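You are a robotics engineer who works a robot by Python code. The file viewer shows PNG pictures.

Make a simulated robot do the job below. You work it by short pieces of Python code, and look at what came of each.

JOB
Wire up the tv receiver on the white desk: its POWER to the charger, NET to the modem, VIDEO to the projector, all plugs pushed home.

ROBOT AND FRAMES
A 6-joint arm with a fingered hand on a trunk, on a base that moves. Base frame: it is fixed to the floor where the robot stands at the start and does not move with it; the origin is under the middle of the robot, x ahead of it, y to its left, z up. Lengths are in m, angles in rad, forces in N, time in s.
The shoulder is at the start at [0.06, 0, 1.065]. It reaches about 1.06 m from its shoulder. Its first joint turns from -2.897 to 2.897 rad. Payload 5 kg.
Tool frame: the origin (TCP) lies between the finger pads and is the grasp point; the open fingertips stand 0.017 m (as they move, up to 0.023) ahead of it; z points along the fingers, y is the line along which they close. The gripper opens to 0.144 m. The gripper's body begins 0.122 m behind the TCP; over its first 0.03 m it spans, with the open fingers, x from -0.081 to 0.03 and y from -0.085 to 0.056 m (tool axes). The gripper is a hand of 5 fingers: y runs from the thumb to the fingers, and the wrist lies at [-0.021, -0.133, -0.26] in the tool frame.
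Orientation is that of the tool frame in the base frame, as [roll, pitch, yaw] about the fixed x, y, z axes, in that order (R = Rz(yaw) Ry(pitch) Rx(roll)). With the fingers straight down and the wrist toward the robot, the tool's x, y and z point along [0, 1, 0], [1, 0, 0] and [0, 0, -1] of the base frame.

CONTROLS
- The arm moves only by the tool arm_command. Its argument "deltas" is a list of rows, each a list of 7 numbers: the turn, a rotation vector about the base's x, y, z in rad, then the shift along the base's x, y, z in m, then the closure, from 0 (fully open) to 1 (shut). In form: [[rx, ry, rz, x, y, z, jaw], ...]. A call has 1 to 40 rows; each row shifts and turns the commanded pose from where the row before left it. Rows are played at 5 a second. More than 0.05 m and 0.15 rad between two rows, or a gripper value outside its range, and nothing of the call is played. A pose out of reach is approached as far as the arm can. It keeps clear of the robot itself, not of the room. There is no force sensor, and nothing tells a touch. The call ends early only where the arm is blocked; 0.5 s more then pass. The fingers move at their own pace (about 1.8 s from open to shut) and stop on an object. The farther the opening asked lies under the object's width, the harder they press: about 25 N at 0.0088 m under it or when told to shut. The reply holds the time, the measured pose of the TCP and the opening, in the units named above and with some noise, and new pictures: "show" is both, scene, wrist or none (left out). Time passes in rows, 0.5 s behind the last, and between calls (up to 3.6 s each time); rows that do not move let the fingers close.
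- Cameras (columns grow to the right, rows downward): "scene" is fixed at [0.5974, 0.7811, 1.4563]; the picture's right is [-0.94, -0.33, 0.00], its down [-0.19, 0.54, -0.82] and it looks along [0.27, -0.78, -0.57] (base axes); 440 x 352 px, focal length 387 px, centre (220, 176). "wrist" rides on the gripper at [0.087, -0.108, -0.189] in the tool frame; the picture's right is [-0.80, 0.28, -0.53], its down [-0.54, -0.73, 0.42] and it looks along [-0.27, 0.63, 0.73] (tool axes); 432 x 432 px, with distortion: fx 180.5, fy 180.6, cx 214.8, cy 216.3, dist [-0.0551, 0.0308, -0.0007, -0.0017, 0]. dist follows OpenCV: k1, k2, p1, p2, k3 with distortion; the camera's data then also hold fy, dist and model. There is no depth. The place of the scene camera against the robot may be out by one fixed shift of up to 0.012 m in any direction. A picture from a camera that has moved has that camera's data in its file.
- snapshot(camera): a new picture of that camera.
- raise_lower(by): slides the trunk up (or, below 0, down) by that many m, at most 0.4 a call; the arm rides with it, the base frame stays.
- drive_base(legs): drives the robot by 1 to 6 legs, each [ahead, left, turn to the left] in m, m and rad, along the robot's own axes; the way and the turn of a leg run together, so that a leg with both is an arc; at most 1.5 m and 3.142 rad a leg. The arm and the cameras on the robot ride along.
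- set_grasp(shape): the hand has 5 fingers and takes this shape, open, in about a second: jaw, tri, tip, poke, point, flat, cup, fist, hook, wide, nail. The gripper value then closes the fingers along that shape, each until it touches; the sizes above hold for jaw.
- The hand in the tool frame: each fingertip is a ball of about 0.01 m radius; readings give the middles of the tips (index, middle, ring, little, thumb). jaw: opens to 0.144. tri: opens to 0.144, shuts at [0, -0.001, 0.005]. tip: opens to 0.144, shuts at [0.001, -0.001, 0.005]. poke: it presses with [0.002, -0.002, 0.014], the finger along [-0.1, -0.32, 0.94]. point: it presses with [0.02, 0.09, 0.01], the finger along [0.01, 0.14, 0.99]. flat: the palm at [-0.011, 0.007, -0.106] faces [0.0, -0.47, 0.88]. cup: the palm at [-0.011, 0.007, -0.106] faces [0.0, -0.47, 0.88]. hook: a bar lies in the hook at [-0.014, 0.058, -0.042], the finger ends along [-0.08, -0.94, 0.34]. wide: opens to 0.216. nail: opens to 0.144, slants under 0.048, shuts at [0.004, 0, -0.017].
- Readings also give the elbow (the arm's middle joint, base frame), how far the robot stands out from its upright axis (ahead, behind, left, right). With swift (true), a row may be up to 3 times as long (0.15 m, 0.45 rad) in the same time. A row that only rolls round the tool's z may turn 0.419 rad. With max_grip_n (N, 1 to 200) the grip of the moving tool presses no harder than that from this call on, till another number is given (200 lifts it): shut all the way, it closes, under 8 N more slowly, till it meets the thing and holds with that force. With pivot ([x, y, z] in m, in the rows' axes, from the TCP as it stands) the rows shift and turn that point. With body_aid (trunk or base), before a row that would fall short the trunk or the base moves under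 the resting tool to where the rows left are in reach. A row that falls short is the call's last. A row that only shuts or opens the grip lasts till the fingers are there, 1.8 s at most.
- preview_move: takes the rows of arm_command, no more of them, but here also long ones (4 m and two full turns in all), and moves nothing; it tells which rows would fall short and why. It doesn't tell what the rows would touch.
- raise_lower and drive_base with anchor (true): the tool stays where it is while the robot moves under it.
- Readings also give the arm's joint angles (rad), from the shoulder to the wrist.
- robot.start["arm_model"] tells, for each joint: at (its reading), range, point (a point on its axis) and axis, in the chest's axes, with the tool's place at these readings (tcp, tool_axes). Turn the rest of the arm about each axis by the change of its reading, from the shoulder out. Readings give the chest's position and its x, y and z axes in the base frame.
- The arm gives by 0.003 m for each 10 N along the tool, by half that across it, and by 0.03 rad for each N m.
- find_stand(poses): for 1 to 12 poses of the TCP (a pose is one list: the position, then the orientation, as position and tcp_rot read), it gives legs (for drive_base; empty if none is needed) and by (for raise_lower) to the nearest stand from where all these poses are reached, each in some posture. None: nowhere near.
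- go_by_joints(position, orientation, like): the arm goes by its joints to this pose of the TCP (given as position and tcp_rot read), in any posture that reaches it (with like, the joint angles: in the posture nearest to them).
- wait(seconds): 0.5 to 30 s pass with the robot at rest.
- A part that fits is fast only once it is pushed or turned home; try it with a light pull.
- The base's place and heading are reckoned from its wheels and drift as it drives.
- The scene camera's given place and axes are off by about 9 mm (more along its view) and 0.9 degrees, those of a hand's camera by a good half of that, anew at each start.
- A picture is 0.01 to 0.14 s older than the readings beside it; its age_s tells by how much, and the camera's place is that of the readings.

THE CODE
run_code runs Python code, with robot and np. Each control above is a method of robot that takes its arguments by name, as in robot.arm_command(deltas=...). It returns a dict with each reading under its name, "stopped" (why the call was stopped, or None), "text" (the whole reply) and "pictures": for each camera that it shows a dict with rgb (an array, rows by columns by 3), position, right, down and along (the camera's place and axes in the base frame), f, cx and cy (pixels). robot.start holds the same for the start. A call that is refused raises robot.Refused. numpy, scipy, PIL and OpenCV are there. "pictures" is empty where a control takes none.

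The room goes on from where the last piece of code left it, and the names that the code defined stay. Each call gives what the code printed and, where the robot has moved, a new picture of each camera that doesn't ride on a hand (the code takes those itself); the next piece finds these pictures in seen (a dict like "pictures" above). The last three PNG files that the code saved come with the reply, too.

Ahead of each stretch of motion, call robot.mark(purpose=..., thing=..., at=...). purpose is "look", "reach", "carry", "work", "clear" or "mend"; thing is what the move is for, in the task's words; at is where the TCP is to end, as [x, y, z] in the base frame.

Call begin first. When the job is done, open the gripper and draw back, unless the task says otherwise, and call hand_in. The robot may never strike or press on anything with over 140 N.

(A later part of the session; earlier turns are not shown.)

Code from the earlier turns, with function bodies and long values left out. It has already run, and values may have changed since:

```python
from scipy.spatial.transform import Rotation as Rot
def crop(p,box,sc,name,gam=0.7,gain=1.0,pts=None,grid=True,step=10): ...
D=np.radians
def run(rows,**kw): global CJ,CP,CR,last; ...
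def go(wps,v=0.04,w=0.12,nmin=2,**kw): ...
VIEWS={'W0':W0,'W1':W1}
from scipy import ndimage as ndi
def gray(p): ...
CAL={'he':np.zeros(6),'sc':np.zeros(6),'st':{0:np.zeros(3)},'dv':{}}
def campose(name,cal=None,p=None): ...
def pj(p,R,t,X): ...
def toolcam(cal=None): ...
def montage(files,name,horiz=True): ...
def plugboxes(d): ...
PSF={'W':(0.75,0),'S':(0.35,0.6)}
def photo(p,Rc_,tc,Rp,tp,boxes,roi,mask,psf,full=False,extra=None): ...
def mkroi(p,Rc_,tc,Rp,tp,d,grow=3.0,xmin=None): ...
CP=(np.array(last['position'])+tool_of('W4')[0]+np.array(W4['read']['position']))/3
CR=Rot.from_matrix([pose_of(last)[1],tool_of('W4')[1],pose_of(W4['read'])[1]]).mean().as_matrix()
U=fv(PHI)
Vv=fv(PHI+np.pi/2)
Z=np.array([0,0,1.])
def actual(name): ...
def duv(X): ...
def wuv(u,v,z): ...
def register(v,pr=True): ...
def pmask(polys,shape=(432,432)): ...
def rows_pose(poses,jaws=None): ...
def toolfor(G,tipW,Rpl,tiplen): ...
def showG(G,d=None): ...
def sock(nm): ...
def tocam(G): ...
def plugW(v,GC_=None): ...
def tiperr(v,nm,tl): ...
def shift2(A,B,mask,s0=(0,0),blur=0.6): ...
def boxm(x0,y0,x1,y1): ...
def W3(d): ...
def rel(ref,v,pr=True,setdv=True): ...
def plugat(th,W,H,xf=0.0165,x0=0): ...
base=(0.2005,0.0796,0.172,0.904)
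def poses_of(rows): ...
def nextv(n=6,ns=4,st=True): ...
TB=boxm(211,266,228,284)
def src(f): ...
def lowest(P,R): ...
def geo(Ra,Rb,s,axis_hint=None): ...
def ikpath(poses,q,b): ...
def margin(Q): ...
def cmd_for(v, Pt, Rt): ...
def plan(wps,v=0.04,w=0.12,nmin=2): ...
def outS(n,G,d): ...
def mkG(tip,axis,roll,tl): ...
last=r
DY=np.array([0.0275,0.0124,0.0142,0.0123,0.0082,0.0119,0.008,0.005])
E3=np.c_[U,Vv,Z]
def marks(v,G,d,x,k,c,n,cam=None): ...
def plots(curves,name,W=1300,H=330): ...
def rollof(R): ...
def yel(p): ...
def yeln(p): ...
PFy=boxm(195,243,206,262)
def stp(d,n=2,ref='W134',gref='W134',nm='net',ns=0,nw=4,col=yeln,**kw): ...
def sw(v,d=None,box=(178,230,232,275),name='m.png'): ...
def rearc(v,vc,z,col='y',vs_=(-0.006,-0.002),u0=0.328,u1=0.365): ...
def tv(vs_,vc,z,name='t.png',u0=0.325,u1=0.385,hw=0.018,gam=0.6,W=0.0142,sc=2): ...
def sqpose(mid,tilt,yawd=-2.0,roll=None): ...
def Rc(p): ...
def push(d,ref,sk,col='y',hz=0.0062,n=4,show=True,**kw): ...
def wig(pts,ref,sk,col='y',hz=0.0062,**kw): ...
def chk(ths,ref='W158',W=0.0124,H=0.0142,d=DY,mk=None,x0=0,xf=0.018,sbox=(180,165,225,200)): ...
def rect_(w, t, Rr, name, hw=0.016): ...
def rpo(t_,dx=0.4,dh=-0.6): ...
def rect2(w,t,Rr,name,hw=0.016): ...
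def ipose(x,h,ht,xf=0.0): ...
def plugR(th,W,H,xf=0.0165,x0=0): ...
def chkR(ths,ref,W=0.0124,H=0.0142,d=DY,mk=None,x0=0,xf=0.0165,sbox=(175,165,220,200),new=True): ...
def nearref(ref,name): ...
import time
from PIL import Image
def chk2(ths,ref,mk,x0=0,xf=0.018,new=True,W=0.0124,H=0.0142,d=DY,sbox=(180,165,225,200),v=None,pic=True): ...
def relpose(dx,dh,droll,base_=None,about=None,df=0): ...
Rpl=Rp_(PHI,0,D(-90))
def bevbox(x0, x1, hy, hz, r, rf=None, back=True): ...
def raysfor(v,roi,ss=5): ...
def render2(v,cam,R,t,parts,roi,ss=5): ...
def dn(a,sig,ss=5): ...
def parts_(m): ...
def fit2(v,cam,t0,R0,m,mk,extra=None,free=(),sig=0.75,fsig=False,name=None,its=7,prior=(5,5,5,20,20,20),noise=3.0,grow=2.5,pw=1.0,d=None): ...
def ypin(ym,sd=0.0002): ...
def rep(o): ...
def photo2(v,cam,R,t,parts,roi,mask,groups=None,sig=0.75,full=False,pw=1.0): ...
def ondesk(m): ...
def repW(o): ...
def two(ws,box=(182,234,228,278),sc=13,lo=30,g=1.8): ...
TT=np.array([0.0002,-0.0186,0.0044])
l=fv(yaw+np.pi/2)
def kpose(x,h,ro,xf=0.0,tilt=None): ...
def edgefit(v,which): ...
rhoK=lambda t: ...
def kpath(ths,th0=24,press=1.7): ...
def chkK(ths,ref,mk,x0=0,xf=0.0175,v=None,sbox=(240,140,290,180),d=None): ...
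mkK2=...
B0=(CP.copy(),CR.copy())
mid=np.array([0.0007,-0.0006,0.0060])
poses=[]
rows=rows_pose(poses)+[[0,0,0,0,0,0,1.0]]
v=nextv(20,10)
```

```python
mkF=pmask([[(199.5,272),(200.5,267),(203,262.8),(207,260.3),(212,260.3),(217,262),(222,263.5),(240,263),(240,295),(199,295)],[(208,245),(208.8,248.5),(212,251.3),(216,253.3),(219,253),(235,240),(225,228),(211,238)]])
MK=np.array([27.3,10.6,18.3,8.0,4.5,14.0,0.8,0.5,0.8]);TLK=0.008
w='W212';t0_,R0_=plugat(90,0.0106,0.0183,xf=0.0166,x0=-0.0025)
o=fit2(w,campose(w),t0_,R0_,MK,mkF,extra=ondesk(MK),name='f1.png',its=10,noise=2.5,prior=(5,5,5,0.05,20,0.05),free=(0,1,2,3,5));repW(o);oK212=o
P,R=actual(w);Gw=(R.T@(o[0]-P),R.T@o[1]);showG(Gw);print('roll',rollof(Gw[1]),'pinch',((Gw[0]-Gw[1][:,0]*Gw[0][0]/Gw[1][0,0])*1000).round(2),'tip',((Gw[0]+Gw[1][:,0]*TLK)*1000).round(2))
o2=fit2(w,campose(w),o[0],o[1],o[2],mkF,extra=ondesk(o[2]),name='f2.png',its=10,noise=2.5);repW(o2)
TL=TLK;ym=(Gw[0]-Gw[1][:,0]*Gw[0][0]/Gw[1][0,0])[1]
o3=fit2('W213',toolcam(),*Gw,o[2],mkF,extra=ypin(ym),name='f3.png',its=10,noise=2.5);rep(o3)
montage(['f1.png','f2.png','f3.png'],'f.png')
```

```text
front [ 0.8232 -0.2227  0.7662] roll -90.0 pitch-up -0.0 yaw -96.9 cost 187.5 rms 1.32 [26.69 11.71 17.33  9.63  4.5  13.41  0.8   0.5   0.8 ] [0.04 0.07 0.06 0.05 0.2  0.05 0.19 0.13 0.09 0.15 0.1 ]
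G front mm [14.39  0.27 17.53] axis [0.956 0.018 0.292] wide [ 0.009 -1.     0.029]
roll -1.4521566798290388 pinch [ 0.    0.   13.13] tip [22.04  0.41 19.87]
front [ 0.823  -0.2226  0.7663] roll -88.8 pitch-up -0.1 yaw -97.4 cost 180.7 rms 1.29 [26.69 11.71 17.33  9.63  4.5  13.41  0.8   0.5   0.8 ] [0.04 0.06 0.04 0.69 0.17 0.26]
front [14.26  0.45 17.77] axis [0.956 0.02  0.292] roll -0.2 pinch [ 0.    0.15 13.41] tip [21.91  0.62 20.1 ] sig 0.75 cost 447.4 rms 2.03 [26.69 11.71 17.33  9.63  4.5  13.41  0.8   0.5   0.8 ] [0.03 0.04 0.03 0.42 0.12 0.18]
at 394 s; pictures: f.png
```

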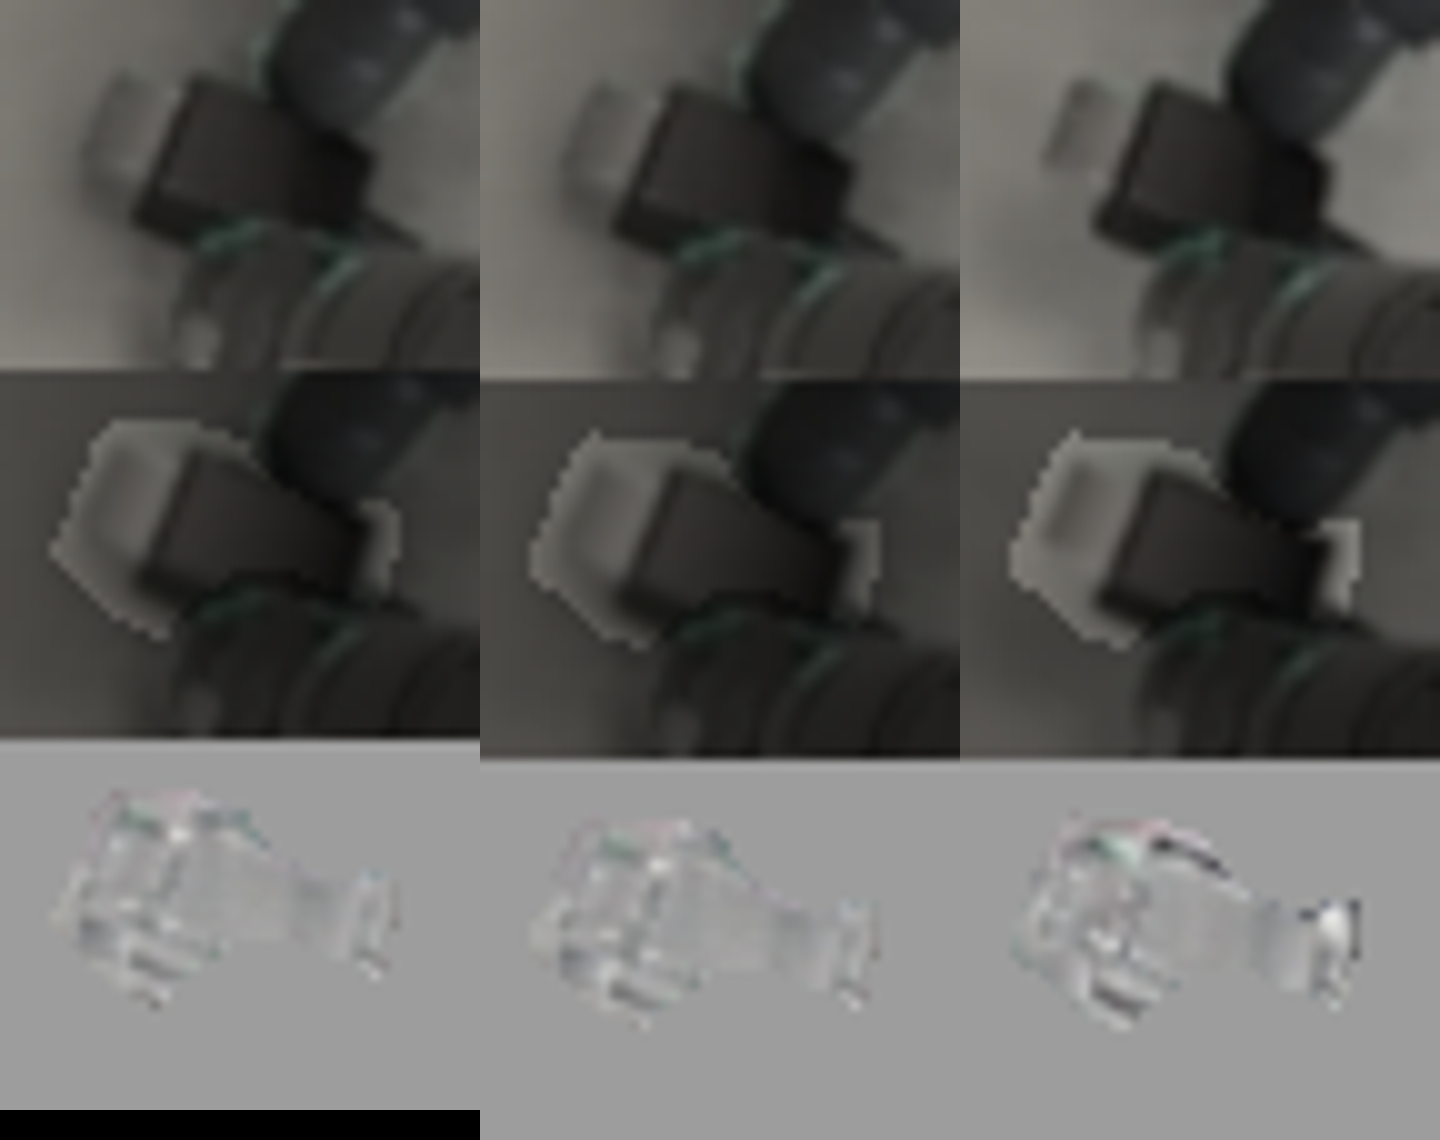

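```python
MK=np.array([26.9,11.2,17.6,9.0,4.5,13.7,0.8,0.5,0.8]);TL=TLK=0.0088
a_=np.array([0.956,0.02,0.292]);G=mkG(np.array([14.7,-0.2,16.6])+a_*8.8,a_,-0.5,TL);GC=tocam(G);showG(G)
sV=sock('vid');skV=duv(sV);print(skV)
Pt,Rt=toolfor(G,sV-U*0.03+Z*0.001,Rpl,TL);Pc,Rc_=cmd_for('W213',Pt,Rt)
R0_=CR.copy()
wps=[(wuv(0.175,0.15,0.822),geo(R0_,Rc_,0.3),1.0),(wuv(0.25,0.225,0.824),geo(R0_,Rc_,0.78),1.0),(Pc-U*0.022+Z*0.004-Vv*0.006,geo(R0_,Rc_,0.985),1.0),(Pc,Rc_,1.0,0.014)]
rows=plan(wps,v=0.028,w=0.12);print(len(rows),duv(Pc))
Q,E=ikpath(poses_of(rows),np.array(last['joint angles']),base);print(margin(Q),Q[-1].round(2),np.abs(E).max())
print([tuple(float(a) for a in lowest(*p)) for p in poses_of(rows)])
robot.mark(purpose='carry',thing='black video plug to the receiver VIDEO socket',at=Pc.tolist())
run(rows)
v=nextv(20,20);register(v)
Image.fromarray(np.clip(VIEWS[v]['rgb'],0,255).astype(np.uint8)).resize((1080,1080),Image.LANCZOS).save('w.png')
crop(VIEWS[v],(150,215,235,280),11,'a.png',gam=0.55);crop(VIEWS['S'+v[1:]],(150,160,210,205),16,'b.png',gam=0.6);montage(['a.png','b.png'],'m.png')
```

```text
G front mm [14.7 -0.2 16.6] axis [0.956 0.02  0.292] wide [ 0.017 -1.     0.014]
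[0.378      0.27335885 0.79394427]
19 [0.32167654 0.27613204 0.80630984]
[2.38 1.44 0.66 1.69 0.69 0.74] [ 0.15  0.28  0.    1.84 -1.1   0.94  1.78] 8.684250045212188e-10
[(0.031, 0.338), (0.036, 0.333), (0.04, 0.326), (0.044, 0.33), (0.046, 0.331), (0.047, 0.331), (0.047, 0.329), (0.048, 0.334), (0.048, 0.339), (0.048, 0.343), (0.048, 0.346), (0.049, 0.347), (0.049, 0.348), (0.048, 0.349), (0.043, 0.349), (0.038, 0.35), (0.034, 0.358), (0.032, 0.369), (0.031, 0.375)]
t 398.5 stop None pos [ 0.9933 -0.004   0.806 ] err mm [ 1.6  2.1 -0.3] rot err [-0.0041 -0.0017 -0.0006] open 0.0164
  idx [0.0012, 0.017, 0.0072] thumb [0.0012, -0.0201, 0.005] q [0.148, 0.283, 0.0, 1.841, -1.105, 0.942, 1.785] chest [0.3072, 0.0781, 0.904]
W214 n 17 rms 0.046 dv [ 0.5 -0.7  0.4  0.5  0.5  0.5] TCP [ 0.9958 -0.0114  0.806 ] vs cmd [ 4.1 -5.2 -0.3] [-0.0032 -0.0002 -0.0098]
at 399 s; pictures: scene, w.png, m.png
```

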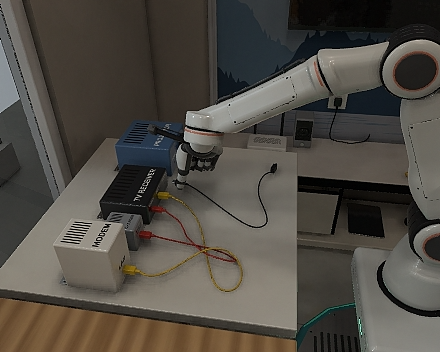

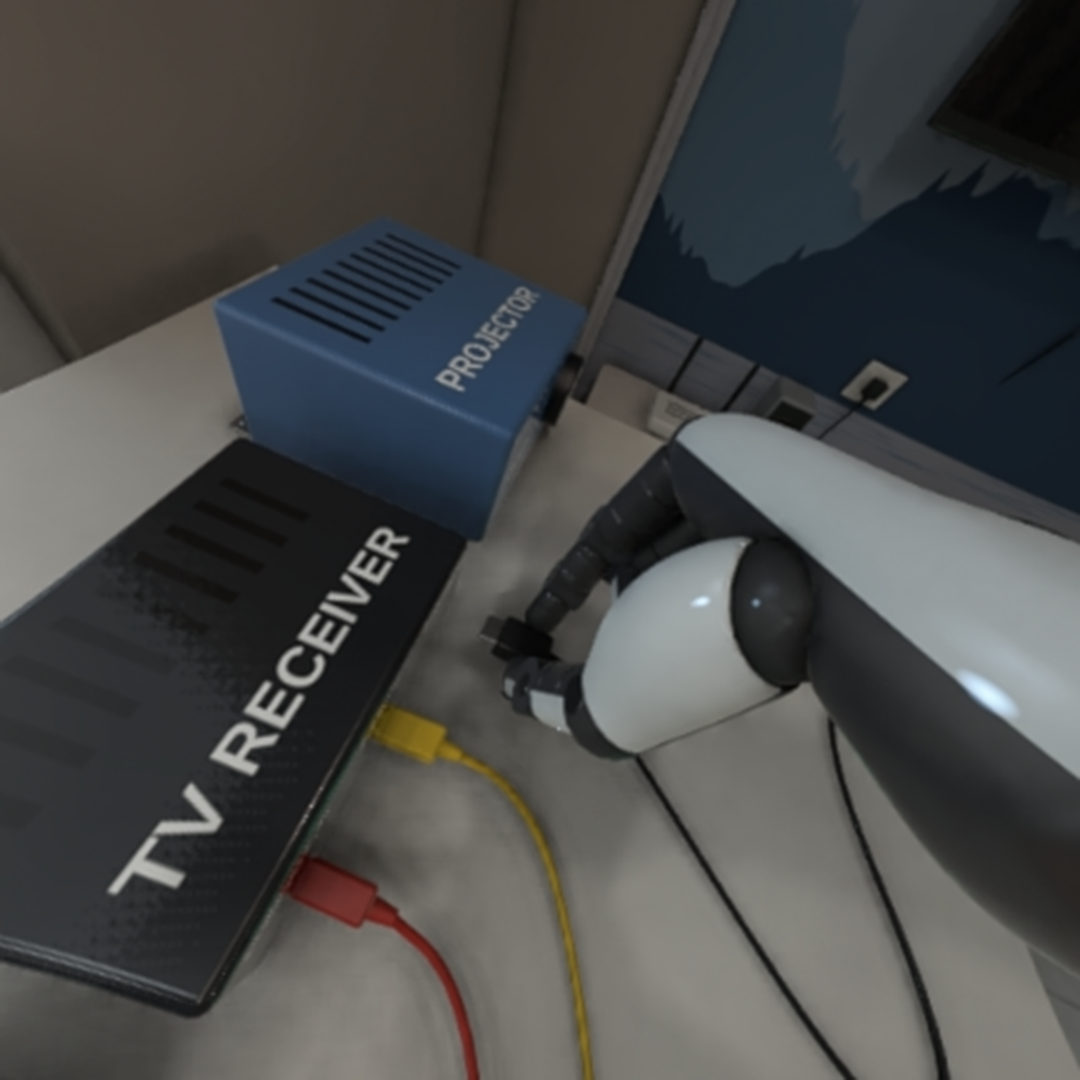

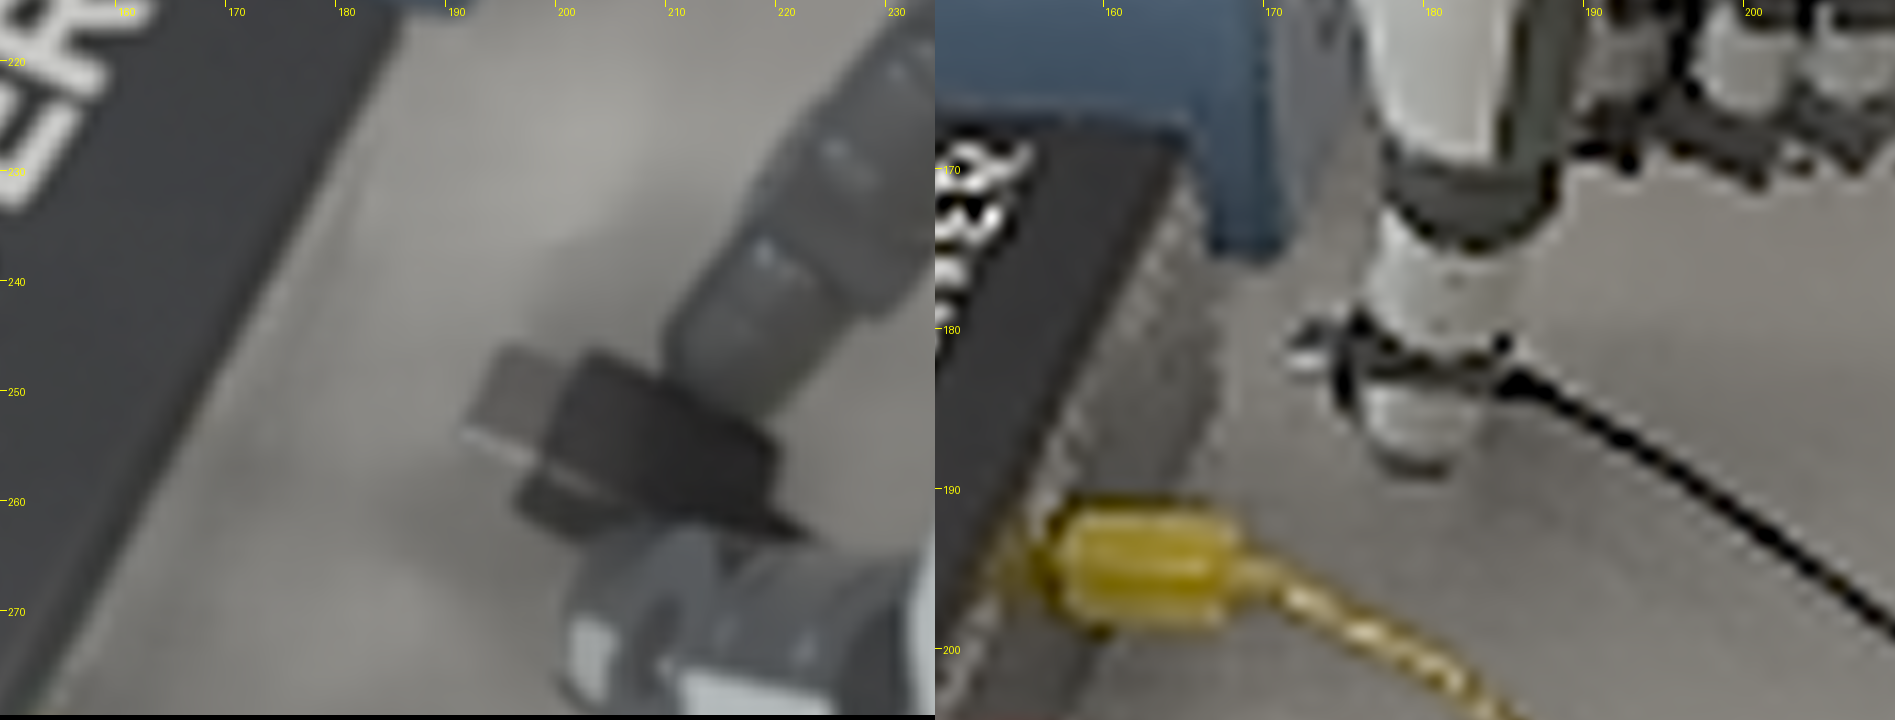

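```python
mkF=pmask([[(199,272),(200,267),(203,262.5),(207,260.3),(212,260.3),(217,262),(222,263),(240,262),(240,295),(199,295)],[(208.3,243),(208.5,247.5),(212,250.8),(216,252.8),(219,253),(235,240),(225,228),(211,238)]])
w='W214';rs=[]
for k,(ax_,ro) in enumerate([((0.956,0.02,0.292),0),((0.975,0.01,0.22),0),((0.93,0.06,0.36),0)]):
    a_=np.array(ax_);a_/=np.linalg.norm(a_);G0=mkG(np.array([14.7,0.5,16.4])+a_*8.8,a_,ro,TL)
    o=fit2(w,toolcam(),*G0,MK,mkF,extra=ypin(-0.0004),name='f%d.png'%k,its=14,noise=2.5,free=(0,1,2,3,4,5));rep(o);rs.append(o)
montage(['f0.png','f1.png','f2.png'],'f.png')
print('thumb',shift2(gray(VIEWS['W213']),gray(VIEWS[w]),TB))
print(src(outS))
```

```text
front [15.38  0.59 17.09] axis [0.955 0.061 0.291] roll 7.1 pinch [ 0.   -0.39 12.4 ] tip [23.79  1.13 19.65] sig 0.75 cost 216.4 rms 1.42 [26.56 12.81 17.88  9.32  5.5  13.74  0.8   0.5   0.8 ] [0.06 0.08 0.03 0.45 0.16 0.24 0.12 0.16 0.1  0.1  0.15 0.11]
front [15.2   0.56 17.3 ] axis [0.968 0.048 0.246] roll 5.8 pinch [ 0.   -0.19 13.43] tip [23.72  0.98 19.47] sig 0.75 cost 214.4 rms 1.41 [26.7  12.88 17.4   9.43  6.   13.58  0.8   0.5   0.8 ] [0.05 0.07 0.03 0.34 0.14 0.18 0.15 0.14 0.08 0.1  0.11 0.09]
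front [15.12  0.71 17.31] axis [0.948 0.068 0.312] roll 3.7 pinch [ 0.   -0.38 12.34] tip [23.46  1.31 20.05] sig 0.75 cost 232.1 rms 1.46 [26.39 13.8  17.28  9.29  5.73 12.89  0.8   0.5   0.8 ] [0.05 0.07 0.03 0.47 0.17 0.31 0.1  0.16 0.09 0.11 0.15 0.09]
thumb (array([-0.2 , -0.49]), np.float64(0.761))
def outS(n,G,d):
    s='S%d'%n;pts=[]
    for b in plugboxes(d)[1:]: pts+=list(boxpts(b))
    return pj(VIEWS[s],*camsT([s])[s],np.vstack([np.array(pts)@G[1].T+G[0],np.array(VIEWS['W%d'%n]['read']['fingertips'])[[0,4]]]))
at 399 s; pictures: f.png
```

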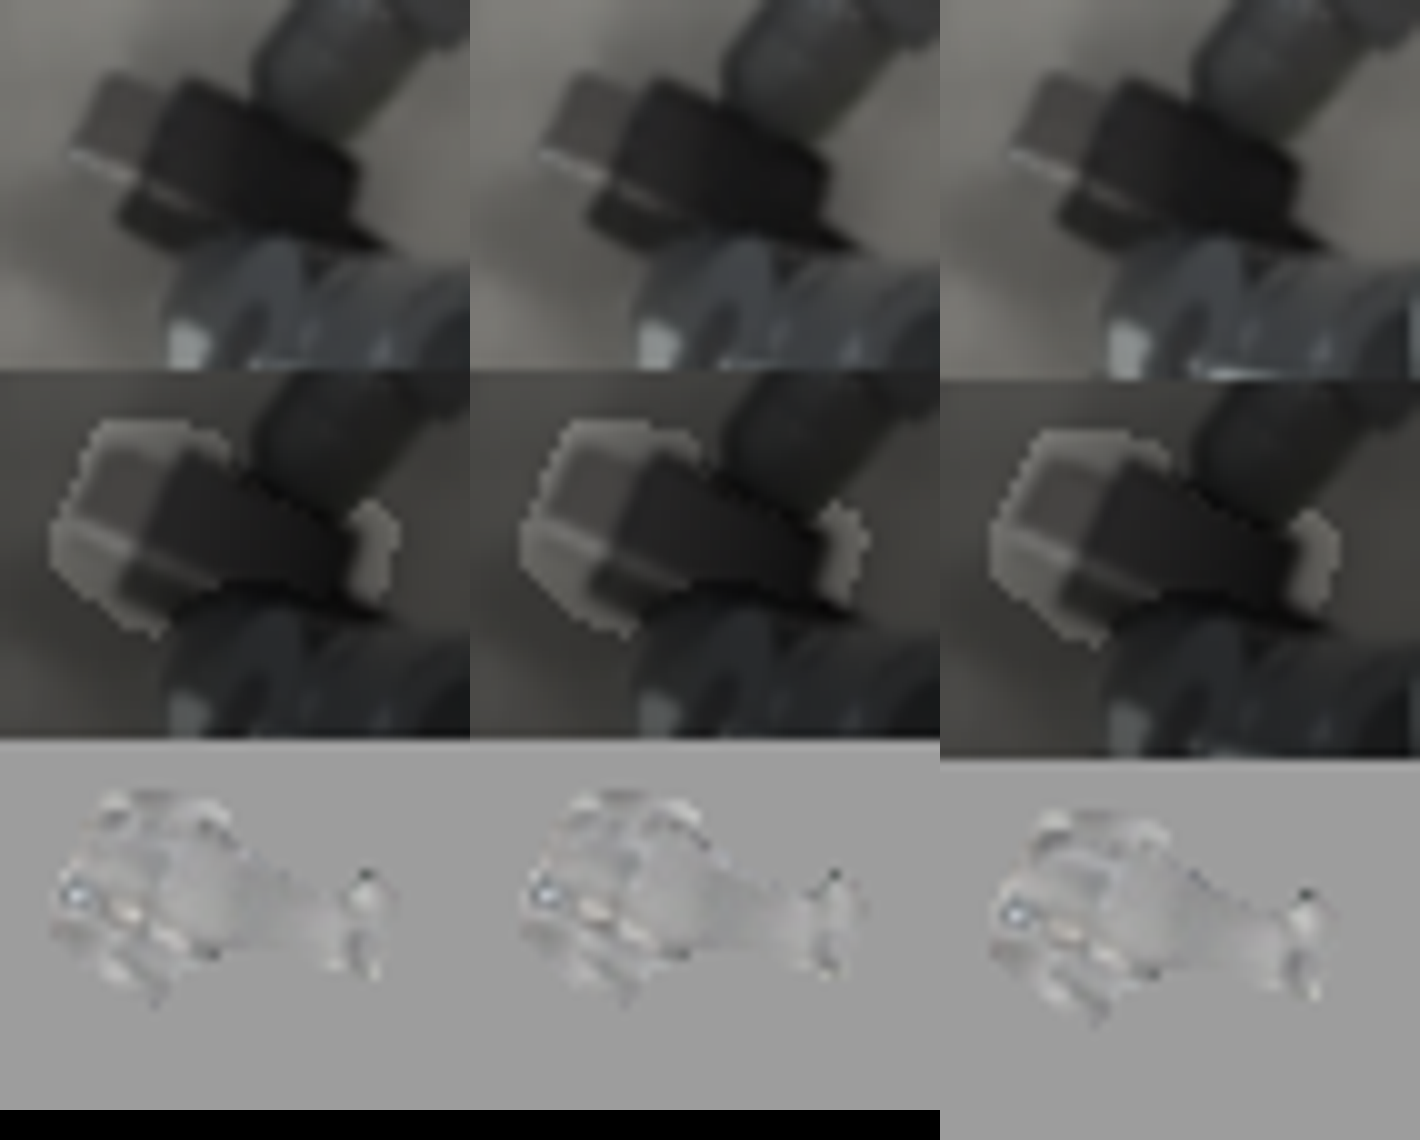

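```python
print(src(plots) if 'plots' in globals() else '')
def xprof(w,G_,x0,x1,n=6):
    cam=toolcam();los=G_[0]-cam[1];los/=np.linalg.norm(los);e=np.cross(los,G_[1][:,0]);e/=np.linalg.norm(e);e*=np.sign(e[1])
    ss=np.arange(-16,16.01,0.2);out=0
    for x in np.linspace(x0,x1,n):
        p=pj(VIEWS[w],*cam,G_[0]+G_[1][:,0]*x/1000+ss[:,None]*e/1000);out=out+ndi.map_coordinates(gray(VIEWS[w]),[p[:,1],p[:,0]],order=3)/n
    return ss,out
from PIL import ImageDraw
def plotp(curves,name,lo=0,hi=140):
    im=Image.new('RGB',(1280,420),(255,255,255));d=ImageDraw.Draw(im);cols=[(255,0,0),(0,150,0),(0,0,255),(0,0,0),(200,0,200)]
    for x in range(-16,17,1): d.line([(x+16)*40,0,(x+16)*40,400],fill=(225,225,225));d.text(((x+16)*40,405),str(x),fill=(0,0,0))
    for (s,y),c in zip(curves,cols): d.line([((a+16)*40,400-(b-lo)/(hi-lo)*400) for a,b in zip(s,y)],fill=c,width=2)
    im.save(name)
Gs={'W212':Gw,'W213':o3[:2],'W214':rs[0][:2]}
plotp([xprof(w,Gs[w],-4.5,-2) for w in Gs],'p1.png',0,110);plotp([xprof(w,Gs[w],3,7) for w in Gs],'p2.png',30,130)
montage(['p1.png','p2.png'],'p.png',horiz=False)
```

```text
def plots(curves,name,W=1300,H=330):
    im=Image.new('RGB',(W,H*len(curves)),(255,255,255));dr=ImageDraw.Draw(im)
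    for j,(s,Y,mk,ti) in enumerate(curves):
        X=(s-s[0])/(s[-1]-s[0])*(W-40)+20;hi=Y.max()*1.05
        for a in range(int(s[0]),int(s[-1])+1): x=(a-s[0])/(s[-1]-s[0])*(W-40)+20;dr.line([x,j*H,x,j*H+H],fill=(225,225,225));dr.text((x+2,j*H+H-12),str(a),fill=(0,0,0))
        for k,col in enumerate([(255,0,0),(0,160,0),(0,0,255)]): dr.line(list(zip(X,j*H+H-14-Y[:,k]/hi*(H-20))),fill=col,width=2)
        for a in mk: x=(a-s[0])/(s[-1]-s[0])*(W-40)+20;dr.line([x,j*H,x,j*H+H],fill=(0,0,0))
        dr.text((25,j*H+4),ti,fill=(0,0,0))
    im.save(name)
at 399 s; pictures: p.png
```

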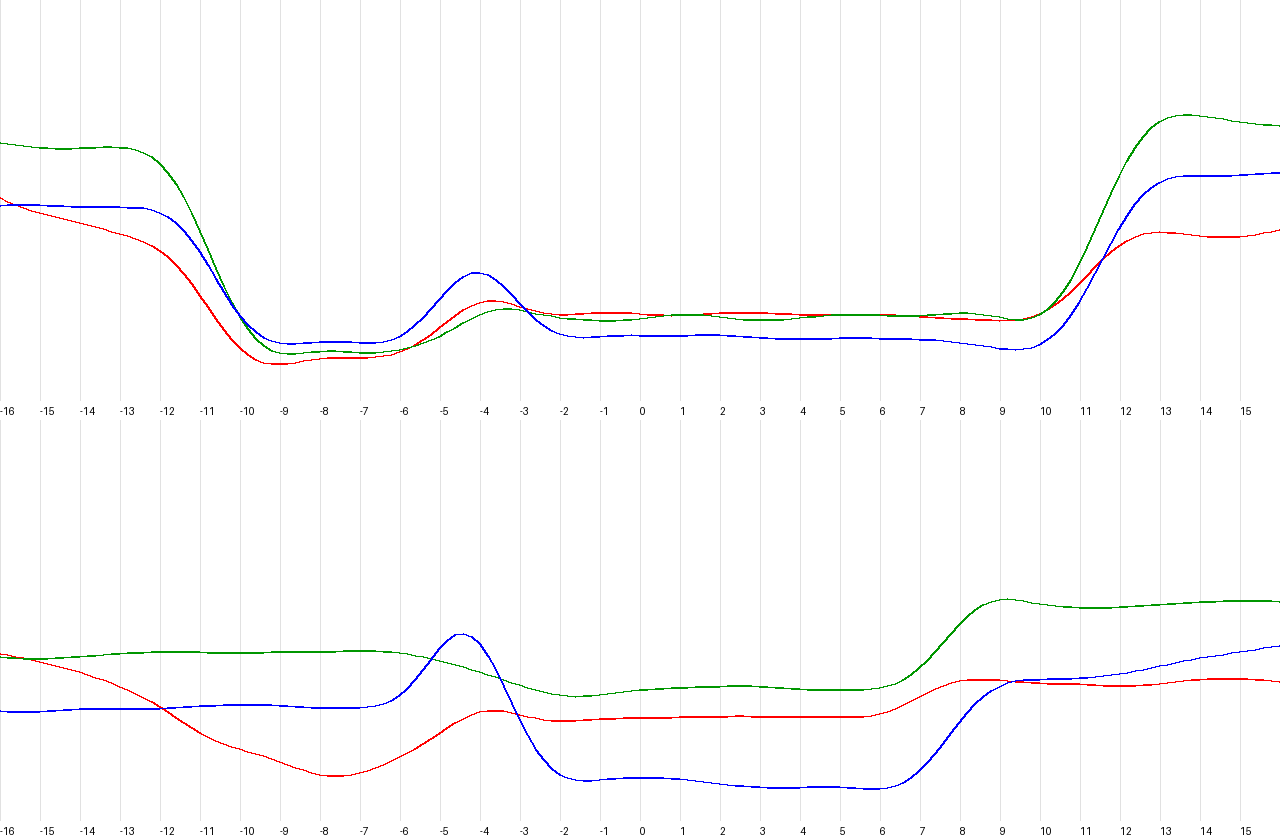

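```python
DK3=np.array([0.0268,0.0113,0.0192,0.009,0.0046,0.0139,0.008,0.005])
G=mkG((24.1,0.5,18.45),(0.957,0.058,0.283),7.0,TL);GC=tocam(G);showG(G);tiperr('W214','vid',TL)
s='S214';cam=campose(s)
def sshift(s,t,R,d,mk=None,grow=2.0,name=None):
    cam=campose(s);roi,m=mkroi(VIEWS[s],*cam,R,t,d,grow)
    if mk is not None: m=m*mk[roi[1]:roi[3],roi[0]:roi[2]]
    def pv_(sh): p=dict(VIEWS[s]);p['cx']=p['cx']+sh[0];p['cy']=p['cy']+sh[1];return p
    best=[]
    for a in np.arange(-0.9,0.91,0.1):
        for b_ in np.arange(-0.9,0.91,0.1):
            r=photo(pv_((a,b_)),*cam,R,t,plugboxes(d),roi,m,PSF['S']);best.append((r@r,a,b_))
    best=np.array(best);wt=np.exp(-(best[:,0]-best[:,0].min())/(best[:,0].min()*0.05));sh=(best[:,1:]*wt[:,None]).sum(0)/wt.sum();sd=np.sqrt((((best[:,1:]-sh)**2)*wt[:,None]).sum(0)/wt.sum())
    if name:
        M,I,c=photo(pv_(sh),*cam,R,t,plugboxes(d),roi,m,PSF['S'],True);mm=m[...,None];im=np.vstack([I,M*mm+I*(1-mm)*0.5])
        Image.fromarray((np.clip(im/255,0,1)**0.7*255).astype(np.uint8)).resize((im.shape[1]*20,im.shape[0]*20),Image.BICUBIC).save(name)
    return sh.round(2),sd.round(2)
print('NET plug',sshift(s,sock('net'),Rpl,DY,mk=pmask([[(140,180),(156,180),(156,210),(140,210)]],(352,440)),name='f1.png'))
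tW,RW_=plugW('W214')
print('black',sshift(s,tW,RW_,DK3,mk=pmask([[(176,170),(200,170),(200,200),(176,200)]],(352,440)),name='f2.png'))
montage(['f1.png','f2.png'],'f.png')
los=tW-campose('W214')[1];los/=np.linalg.norm(los);print('px per mm along LOS',(pj(VIEWS[s],*cam,tW+los*0.001)-pj(VIEWS[s],*cam,tW)).round(3),'LOS',(los@E3).round(2))
```

```text
G front mm [15.68 -0.01 15.96] axis [0.957 0.058 0.283] wide [ 0.089 -0.991 -0.096]
W214 tip-socket (u,v,z) mm [-24.87  -2.93   1.42] rot about U,V,Z deg [ 7.1 -0.5 -2. ]
NET plug (array([ 0.01, -0.03]), array([0.23, 0.1 ]))
black (array([-0.34, -0.88]), array([0.14, 0.04]))
px per mm along LOS [[0.077 0.164]] LOS [-0.04 -0.44 -0.9 ]
at 399 s; pictures: f.png
```

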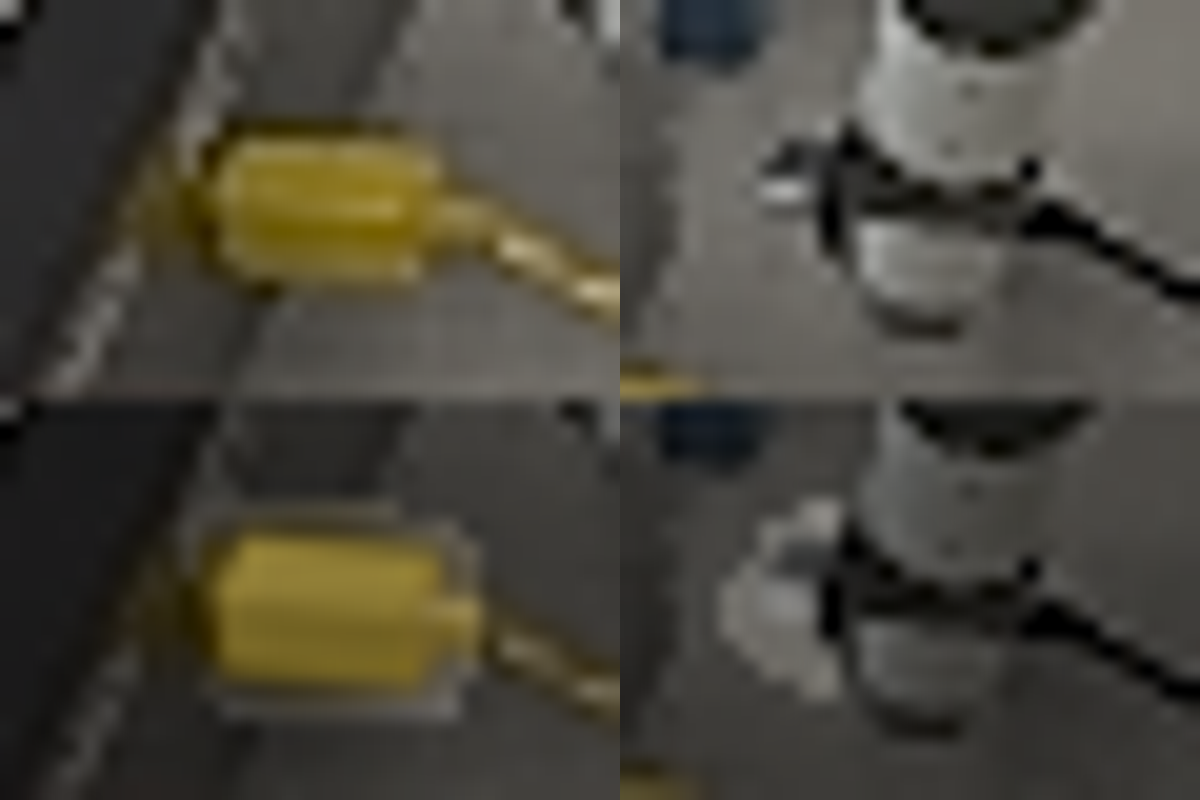

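```python
def cornersK(t,R,d,r=0.0003):
    L,W,H,l_,w,h=d[:6];c={}
    # plug axes: y is up or down, z is left or right
    up=R[:,1]*np.sign(R[2,1]);lf=R[:,2]*np.sign(R[:,2]@Vv);x=R[:,0]
    c['tipTL']=t+x*l_*0.7+up*(w/2-r)+lf*(h/2-r);c['tipTR']=t+x*l_*0.7+up*(w/2-r)-lf*(h/2-r);c['tipBL']=t+x*l_*0.7-up*(w/2-r)+lf*(h/2-r)
    c['fBL']=t-up*(W/2-r)+lf*(H/2-r);c['fTL']=t+up*(W/2-r)+lf*(H/2-r);c['fTR']=t+up*(W/2-r)-lf*(H/2-r);c['boot']=t-x*(L+0.004);c['boot2']=t-x*(L+0.009)
    return c
c=cornersK(tW,RW_,DK3);pts=pj(VIEWS[s],*cam,np.array(list(c.values())));print(dict(zip(c,pts.round(2).tolist())))
crop(VIEWS[s],(168,174,194,192),50,'a.png',gam=0.7,pts=pts,step=2)
np.set_printoptions(linewidth=200);g=gray(VIEWS[s]);print(np.arange(170,190));print(np.c_[np.arange(177,188),g[177:188,170:190].round(0)].astype(int))
```

```text
{'tipTL': [172.8, 182.62], 'tipTR': [174.2, 180.4], 'tipBL': [172.85, 183.85], 'fBL': [174.75, 185.57], 'fTL': [174.61, 182.29], 'fTR': [176.54, 179.19], 'boot': [186.07, 183.58], 'boot2': [187.77, 183.78]}
[170 171 172 173 174 175 176 177 178 179 180 181 182 183 184 185 186 187 188 189]
[[177  75  73  71  74  76  75  68 127 123 113  98  92  59  78  72  68  74  88  84  84]
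 [178  77  71  69  84  84  86  79 111 124 105  95  90  84  77  70  67  79  85  83  83]
 [179  78  76  73  82  84 106  20  84 133 106  93  88  80  74  70  69  79  83  82  83]
 [180  79  77  81  19  34  30   0  17 101 114  97  63  81  74  75  62  68  83  75  74]
 [181  80  83  31  21  38  16  23  18   2  74  92  98  88  82  80   0  93  80  73  70]
 [182  78  71 120 141  71   8  25  23  21  13   5  37  33   6  11  45  89  94  77  72]
 [183  79  79  58  53  42   0  29  11   8  11  13  12  16  22  24  22   0  25  78  66]
 [184  73  74  76  78  83   0  44 129 108  78  46  44  40  18  23   0   0   0   0  79]
 [185  75  75  69  74  89  16  37 124  98  87  85  79  74  80  52  47  50  42  18   0]
 [186  70  71  64  70  76  83  42 122  94  80  74  66  64  70  42  37  49  50  60  53]
 [187  68  69  69  73  74  70  66  61  99  88  79  70  73  54  34  41  43  46  48  54]]
at 399 s; pictures: a.png
```

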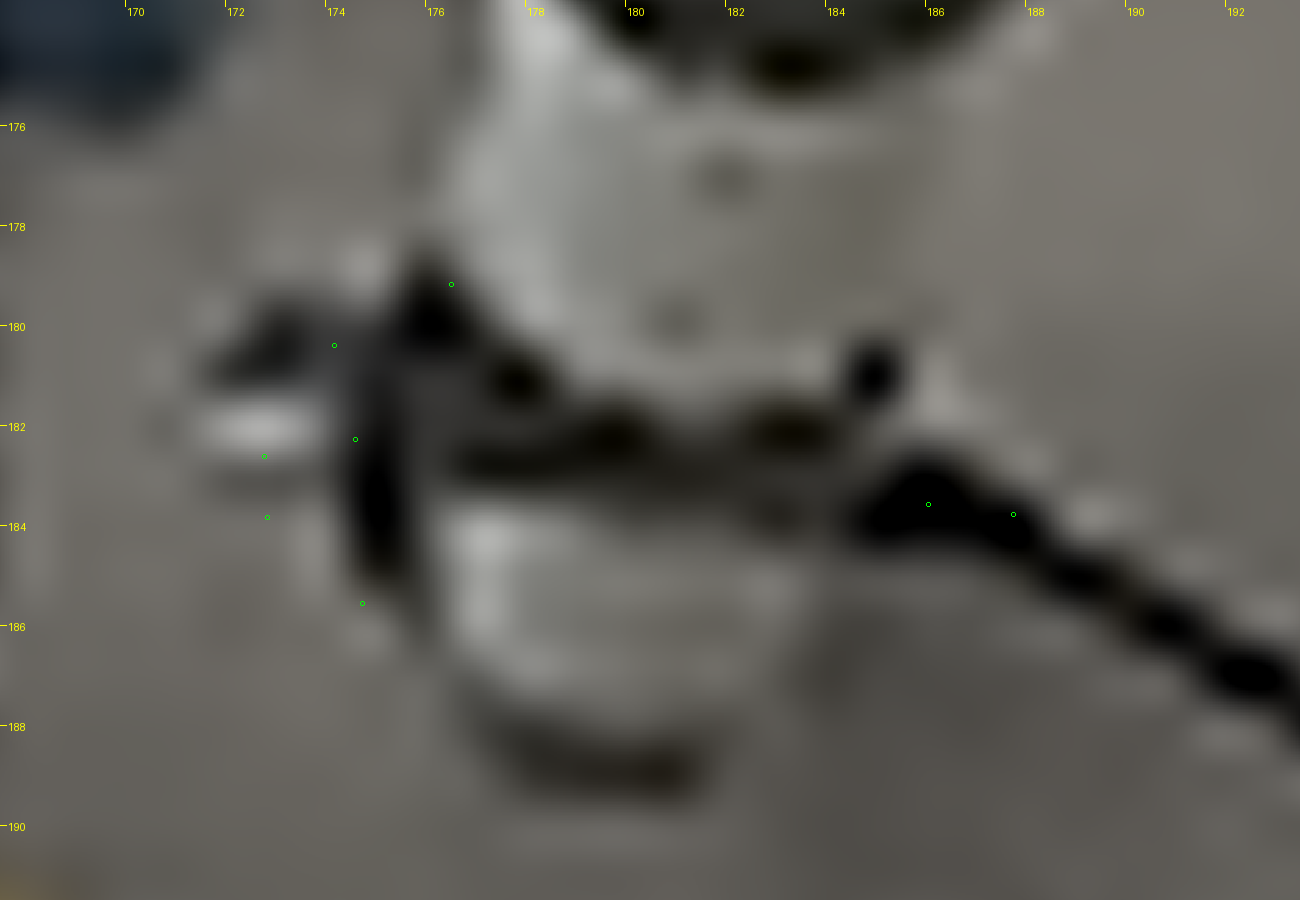

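```python
G=mkG((24.7,-0.45,16.7),(0.970,0.030,0.240),6.0,TL);GC=tocam(G);showG(G);tiperr('W214','vid',TL)
Pt,Rt=toolfor(G,sV-U*0.008,Rpl,TL);Pc,Rc_=cmd_for('W214',Pt,Rt)
go([(Pc,Rc_,1.0)],v=0.006,w=0.04)
v=nextv(20,24);register(v);tiperr(v,'vid',TL);s='S'+v[1:]
print('front px',shift2(gray(VIEWS['W214']),gray(VIEWS[v]),boxm((195,243,207,264)) if False else PFy)[0],'thumb',shift2(gray(VIEWS['W214']),gray(VIEWS[v]),TB)[0])
tW,RW_=plugW(v);c=cornersK(tW,RW_,DK3);pts=pj(VIEWS[s],*campose(s),np.array(list(c.values())));print(dict(zip(c,pts.round(2).tolist())))
crop(VIEWS[s],(162,173,188,191),40,'a.png',gam=0.7,pts=pts,step=2)
g=gray(VIEWS[s]);print(np.arange(164,184));print(np.c_[np.arange(177,188),g[177:188,164:184].round(0)].astype(int))
sw(v,DK3)
```

```text
G front mm [16.16 -0.71 14.59] axis [0.97 0.03 0.24] wide [ 0.053 -0.994 -0.091]
W214 tip-socket (u,v,z) mm [-24.82  -1.99   3.28] rot about U,V,Z deg [ 6.2 -2.9 -0.3]
t 399.9 stop None pos [1.0097 0.0017 0.8039] err mm [ 1.5  1.8 -0.7] rot err [ 0.002  -0.0028 -0.0017] open 0.0164
  idx [0.0012, 0.017, 0.0072] thumb [0.0013, -0.0189, 0.0042] q [0.089, 0.358, 0.0, 1.763, -1.236, 1.07, 1.789] chest [0.3073, 0.0782, 0.904]
W215 n 16 rms 0.029 dv [-0.  -0.4  0.1  0.3  0.3  0.9] TCP [ 1.0122 -0.0057  0.8061] vs cmd [ 4.  -5.6  1.5] [ 0.0012  0.0006 -0.011 ]
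W215 tip-socket (u,v,z) mm [-8.15 -0.33  1.8 ] rot about U,V,Z deg [ 0.3  0.1 -0.1]
front px [-0.22  0.04] thumb [ 0.01 -0.1 ]
{'tipTL': [166.91, 182.81], 'tipTR': [168.18, 180.1], 'tipBL': [167.04, 183.94], 'fBL': [169.04, 185.63], 'fTL': [168.71, 182.59], 'fTR': [170.46, 178.81], 'boot': [180.24, 183.14], 'boot2': [181.95, 183.29]}
[164 165 166 167 168 169 170 171 172 173 174 175 176 177 178 179 180 181 182 183]
[[177  47  45  49  49  46  41 149 110   5   6   9  11   9   5  46  80  54  91  82  84]
 [178  38  48  47  48  47  34 142 120 118  93  53  31  55  65  72  65  80  89  86  86]
 [179  40  48  46  68  49  36 149 111  92  86  71  75  67  65  69  62  87  86  84  84]
 [180  42  42  40  39  36  15 103 115  93  83  77  69  64  63  71  34  98  85  84  83]
 [181  39  31  39  37  38   0  90 121  92  80  75  67  61  64  83   2 110  91  86  82]
 [182  25  42  59  89  68   0   7  96 102  85  61  69  66  74  51   0  35 100  90  85]
 [183  23  39  11   2  25   0  22   3  34  84  76  68  53  48  10   8   3   0   0  97]
 [184  36  45  46  36  29   0  24  15  10   5   4   6  10  14  33   3   6   7   0   0]
 [185  35  33  28  31  30   0  37  43  39  24  21  17  15  14  17  45  55  56  57  43]
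 [186  27  23  37  21  27  30  54  82  88  76  75  71  70  77  39  38  34  42  44  52]
 [187  13  13  24  26  33  33  31  62  68  67  63  60  64  65  39  37  40  40  41  46]]
at 400 s; pictures: scene, m.png
```

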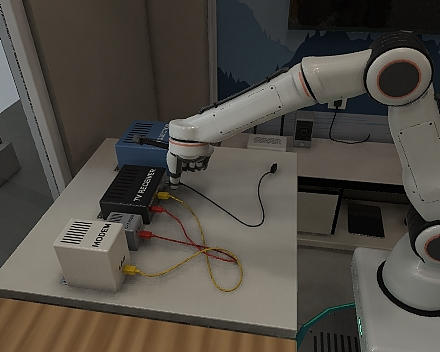

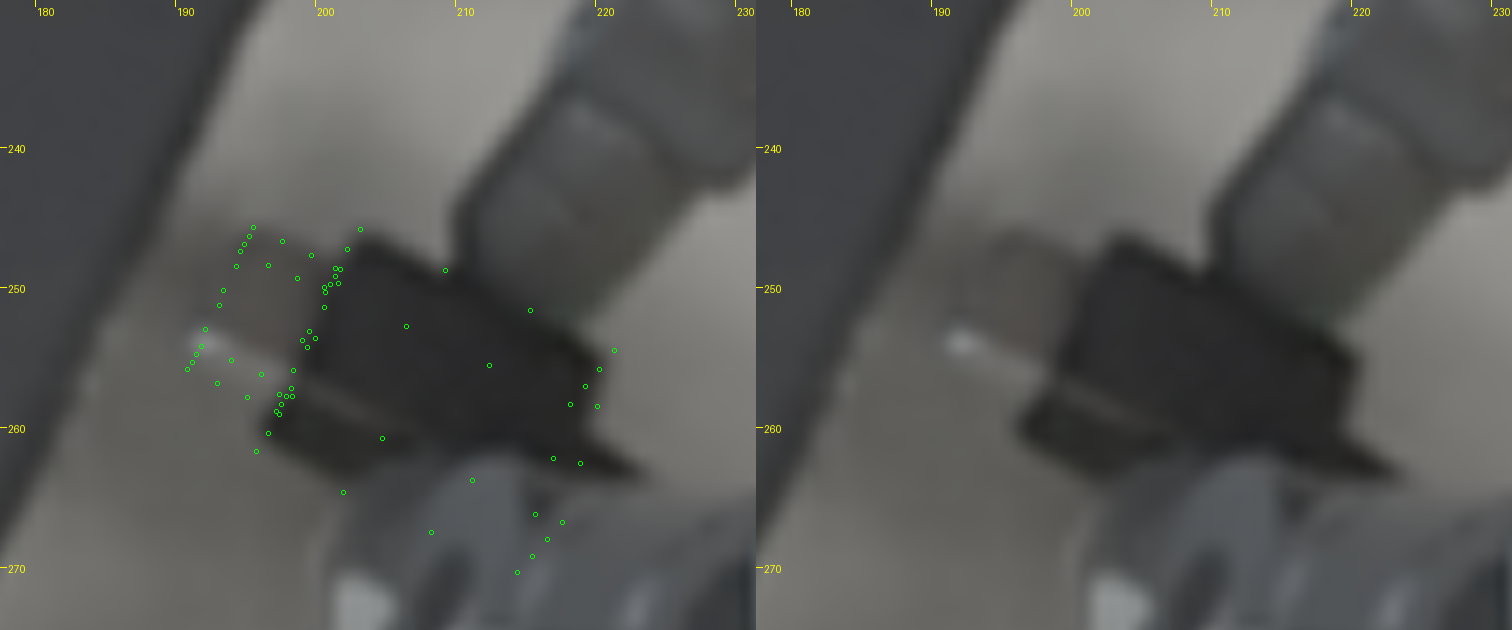

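```python
tc_=toolcam();los=np.array([0.016,0,0.015])-tc_[1];los/=np.linalg.norm(los);print(los,G[1][:,0]@los)
def losfix(c,ym): 
    y_=ypin(ym)
    return lambda t,R:y_(t,R)+[(R[:,0]@los-c)/0.0005]
MK=np.array([26.8,11.8,19.0,9.3,5.2,14.0,1.0,0.4,0.6]);t_=time.time();e_=np.cross(G[1][:,0],los);e_/=np.linalg.norm(e_)
for w in ['W214','W215']:
    o=fit2(w,tc_,*G,MK,mkF,extra=ypin(-0.0012),its=8,noise=2.5,free=(0,1,2,3,5,6));rep(o);print('  axis.los',(o[1][:,0]@los).round(3))
    out=[]
    for c in (-0.2,-0.14,-0.08,-0.02,0.04):
        dR=Rot.from_rotvec(e_*(c-o[1][:,0]@los)).as_matrix();p0=o[0]-o[1][:,0]*0.015
        o_=fit2(w,tc_,p0+dR@(o[0]-p0),dR@o[1],o[2],mkF,extra=losfix(c,-0.0012),its=4,noise=2.5,free=(0,3));out.append((c,round(o_[4],1),o_[1][:,0].round(3).tolist(),round(rollof(o_[1]),1)))
    for a in out: print('   ',a)
    print(time.time()-t_)
```

```text
[-0.30588356  0.44406691  0.84216378] -0.08129013425913384
front [16.39 -0.55 14.81] axis [0.966 0.04  0.256] roll 8.7 pinch [ 0.   -1.23 10.46] tip [24.89 -0.2  17.07] sig 0.75 cost 189.2 rms 1.29 [27.12 12.41 19.04  8.75  5.2  13.54  2.08  0.4   0.6 ] [0.08 0.05 0.03 0.37 0.19 0.29 0.16 0.17 0.14 0.1  0.13 0.1 ]
  axis.los -0.062
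    (-0.2, np.float64(217.0), [0.992, -0.011, 0.128], np.float64(7.9))
    (-0.14, np.float64(201.2), [0.983, 0.009, 0.186], np.float64(7.2))
    (-0.08, np.float64(195.4), [0.97, 0.033, 0.24], np.float64(8.9))
    (-0.02, np.float64(206.2), [0.955, 0.059, 0.292], np.float64(8.8))
    (0.04, np.float64(241.1), [0.936, 0.089, 0.34], np.float64(8.4))
57.23531746864319
front [16.43 -0.31 15.18] axis [0.965 0.048 0.259] roll 6.6 pinch [ 0.   -1.13 10.77] tip [24.92  0.12 17.46] sig 0.75 cost 147.9 rms 1.14 [27.29 12.56 18.98  9.11  5.2  13.17  2.02  0.4   0.6 ] [0.08 0.07 0.05 0.51 0.27 0.31 0.17 0.23 0.19 0.16 0.13 0.19]
  axis.los -0.056
    (-0.2, np.float64(159.1), [0.992, -0.007, 0.127], np.float64(6.4))
    (-0.14, np.float64(159.5), [0.983, 0.012, 0.185], np.float64(6.5))
    (-0.08, np.float64(160.5), [0.971, 0.039, 0.237], np.float64(6.6))
    (-0.02, np.float64(163.8), [0.955, 0.066, 0.288], np.float64(6.7))
    (0.04, np.float64(170.7), [0.937, 0.097, 0.336], np.float64(6.8))
105.96294045448303
at 400 s; pictures: none, as the robot has not moved
```

```python
G=mkG((25.0,-0.6,16.15),(0.976,0.026,0.217),7.0,TL);GC=tocam(G);tiperr('W215','vid',TL)
Pt,Rt=toolfor(G,sV-U*0.001,Rpl,TL);Pc,Rc_=cmd_for('W215',Pt,Rt)
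robot.mark(purpose='work',thing='push the black plug into the receiver VIDEO socket',at=(Pc+U*0.01).tolist())
go([(Pc-U*0.003,Rc_,1.0),(Pc,Rc_,1.0)],v=0.003,w=0.02)
v=nextv(16,16);register(v);tiperr(v,'vid',TL);dv_=CAL['dv'][v].copy();rel('W215',v);tiperr(v,'vid',TL);CAL['dv'][v]=(dv_+CAL['dv'][v])/2
PK=np.zeros((432,432),bool);PK[243:252,202:208]=True;PK[256:265,195:202]=True;PK[251:261,217:224]=True
def inhand(a,b): print('plug px',shift2(gray(VIEWS[a]),gray(VIEWS[b]),PK),'thumb',shift2(gray(VIEWS[a]),gray(VIEWS[b]),TB)[0])
inhand('W215',v);two(['W215',v],lo=10,g=2.6)
```

```text
W215 tip-socket (u,v,z) mm [-8.02 -0.09  2.38] rot about U,V,Z deg [ 1.3 -1.3  0.3]
t 401.0 stop None pos [1.0154 0.0026 0.8027] err mm [ 0.2  0.9 -0.2] rot err [0.0037 0.     0.0019] open 0.0161
  idx [0.001, 0.0179, 0.0062] thumb [0.0006, -0.0194, 0.0046] q [0.079, 0.391, 0.0, 1.728, -1.255, 1.108, 1.766] chest [0.3073, 0.0782, 0.904]
W216 n 17 rms 0.031 dv [ 0.5 -0.8 -0.5  0.9 -0.1 -0.4] TCP [ 1.018  -0.0046  0.8035] vs cmd [ 2.8 -6.3  0.6] [ 0.0042  0.001  -0.006 ]
W216 tip-socket (u,v,z) mm [-2.31 -0.28 -0.81] rot about U,V,Z deg [0.2 0.  0.3]
W215 -> W216 n 91 near 62 chi 0.76 dTCP [ 5.96  0.   -2.62] drot [-19.7  21.5   0. ] sd [0.04 0.02 0.04]
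W216 tip-socket (u,v,z) mm [-2.29 -0.3  -0.87] rot about U,V,Z deg [ 0.2 -0.   0.3]
plug px (array([ 0.08, -0.43]), np.float64(0.982)) thumb [ 0.46 -0.73]
at 401 s; pictures: scene, m.png
```

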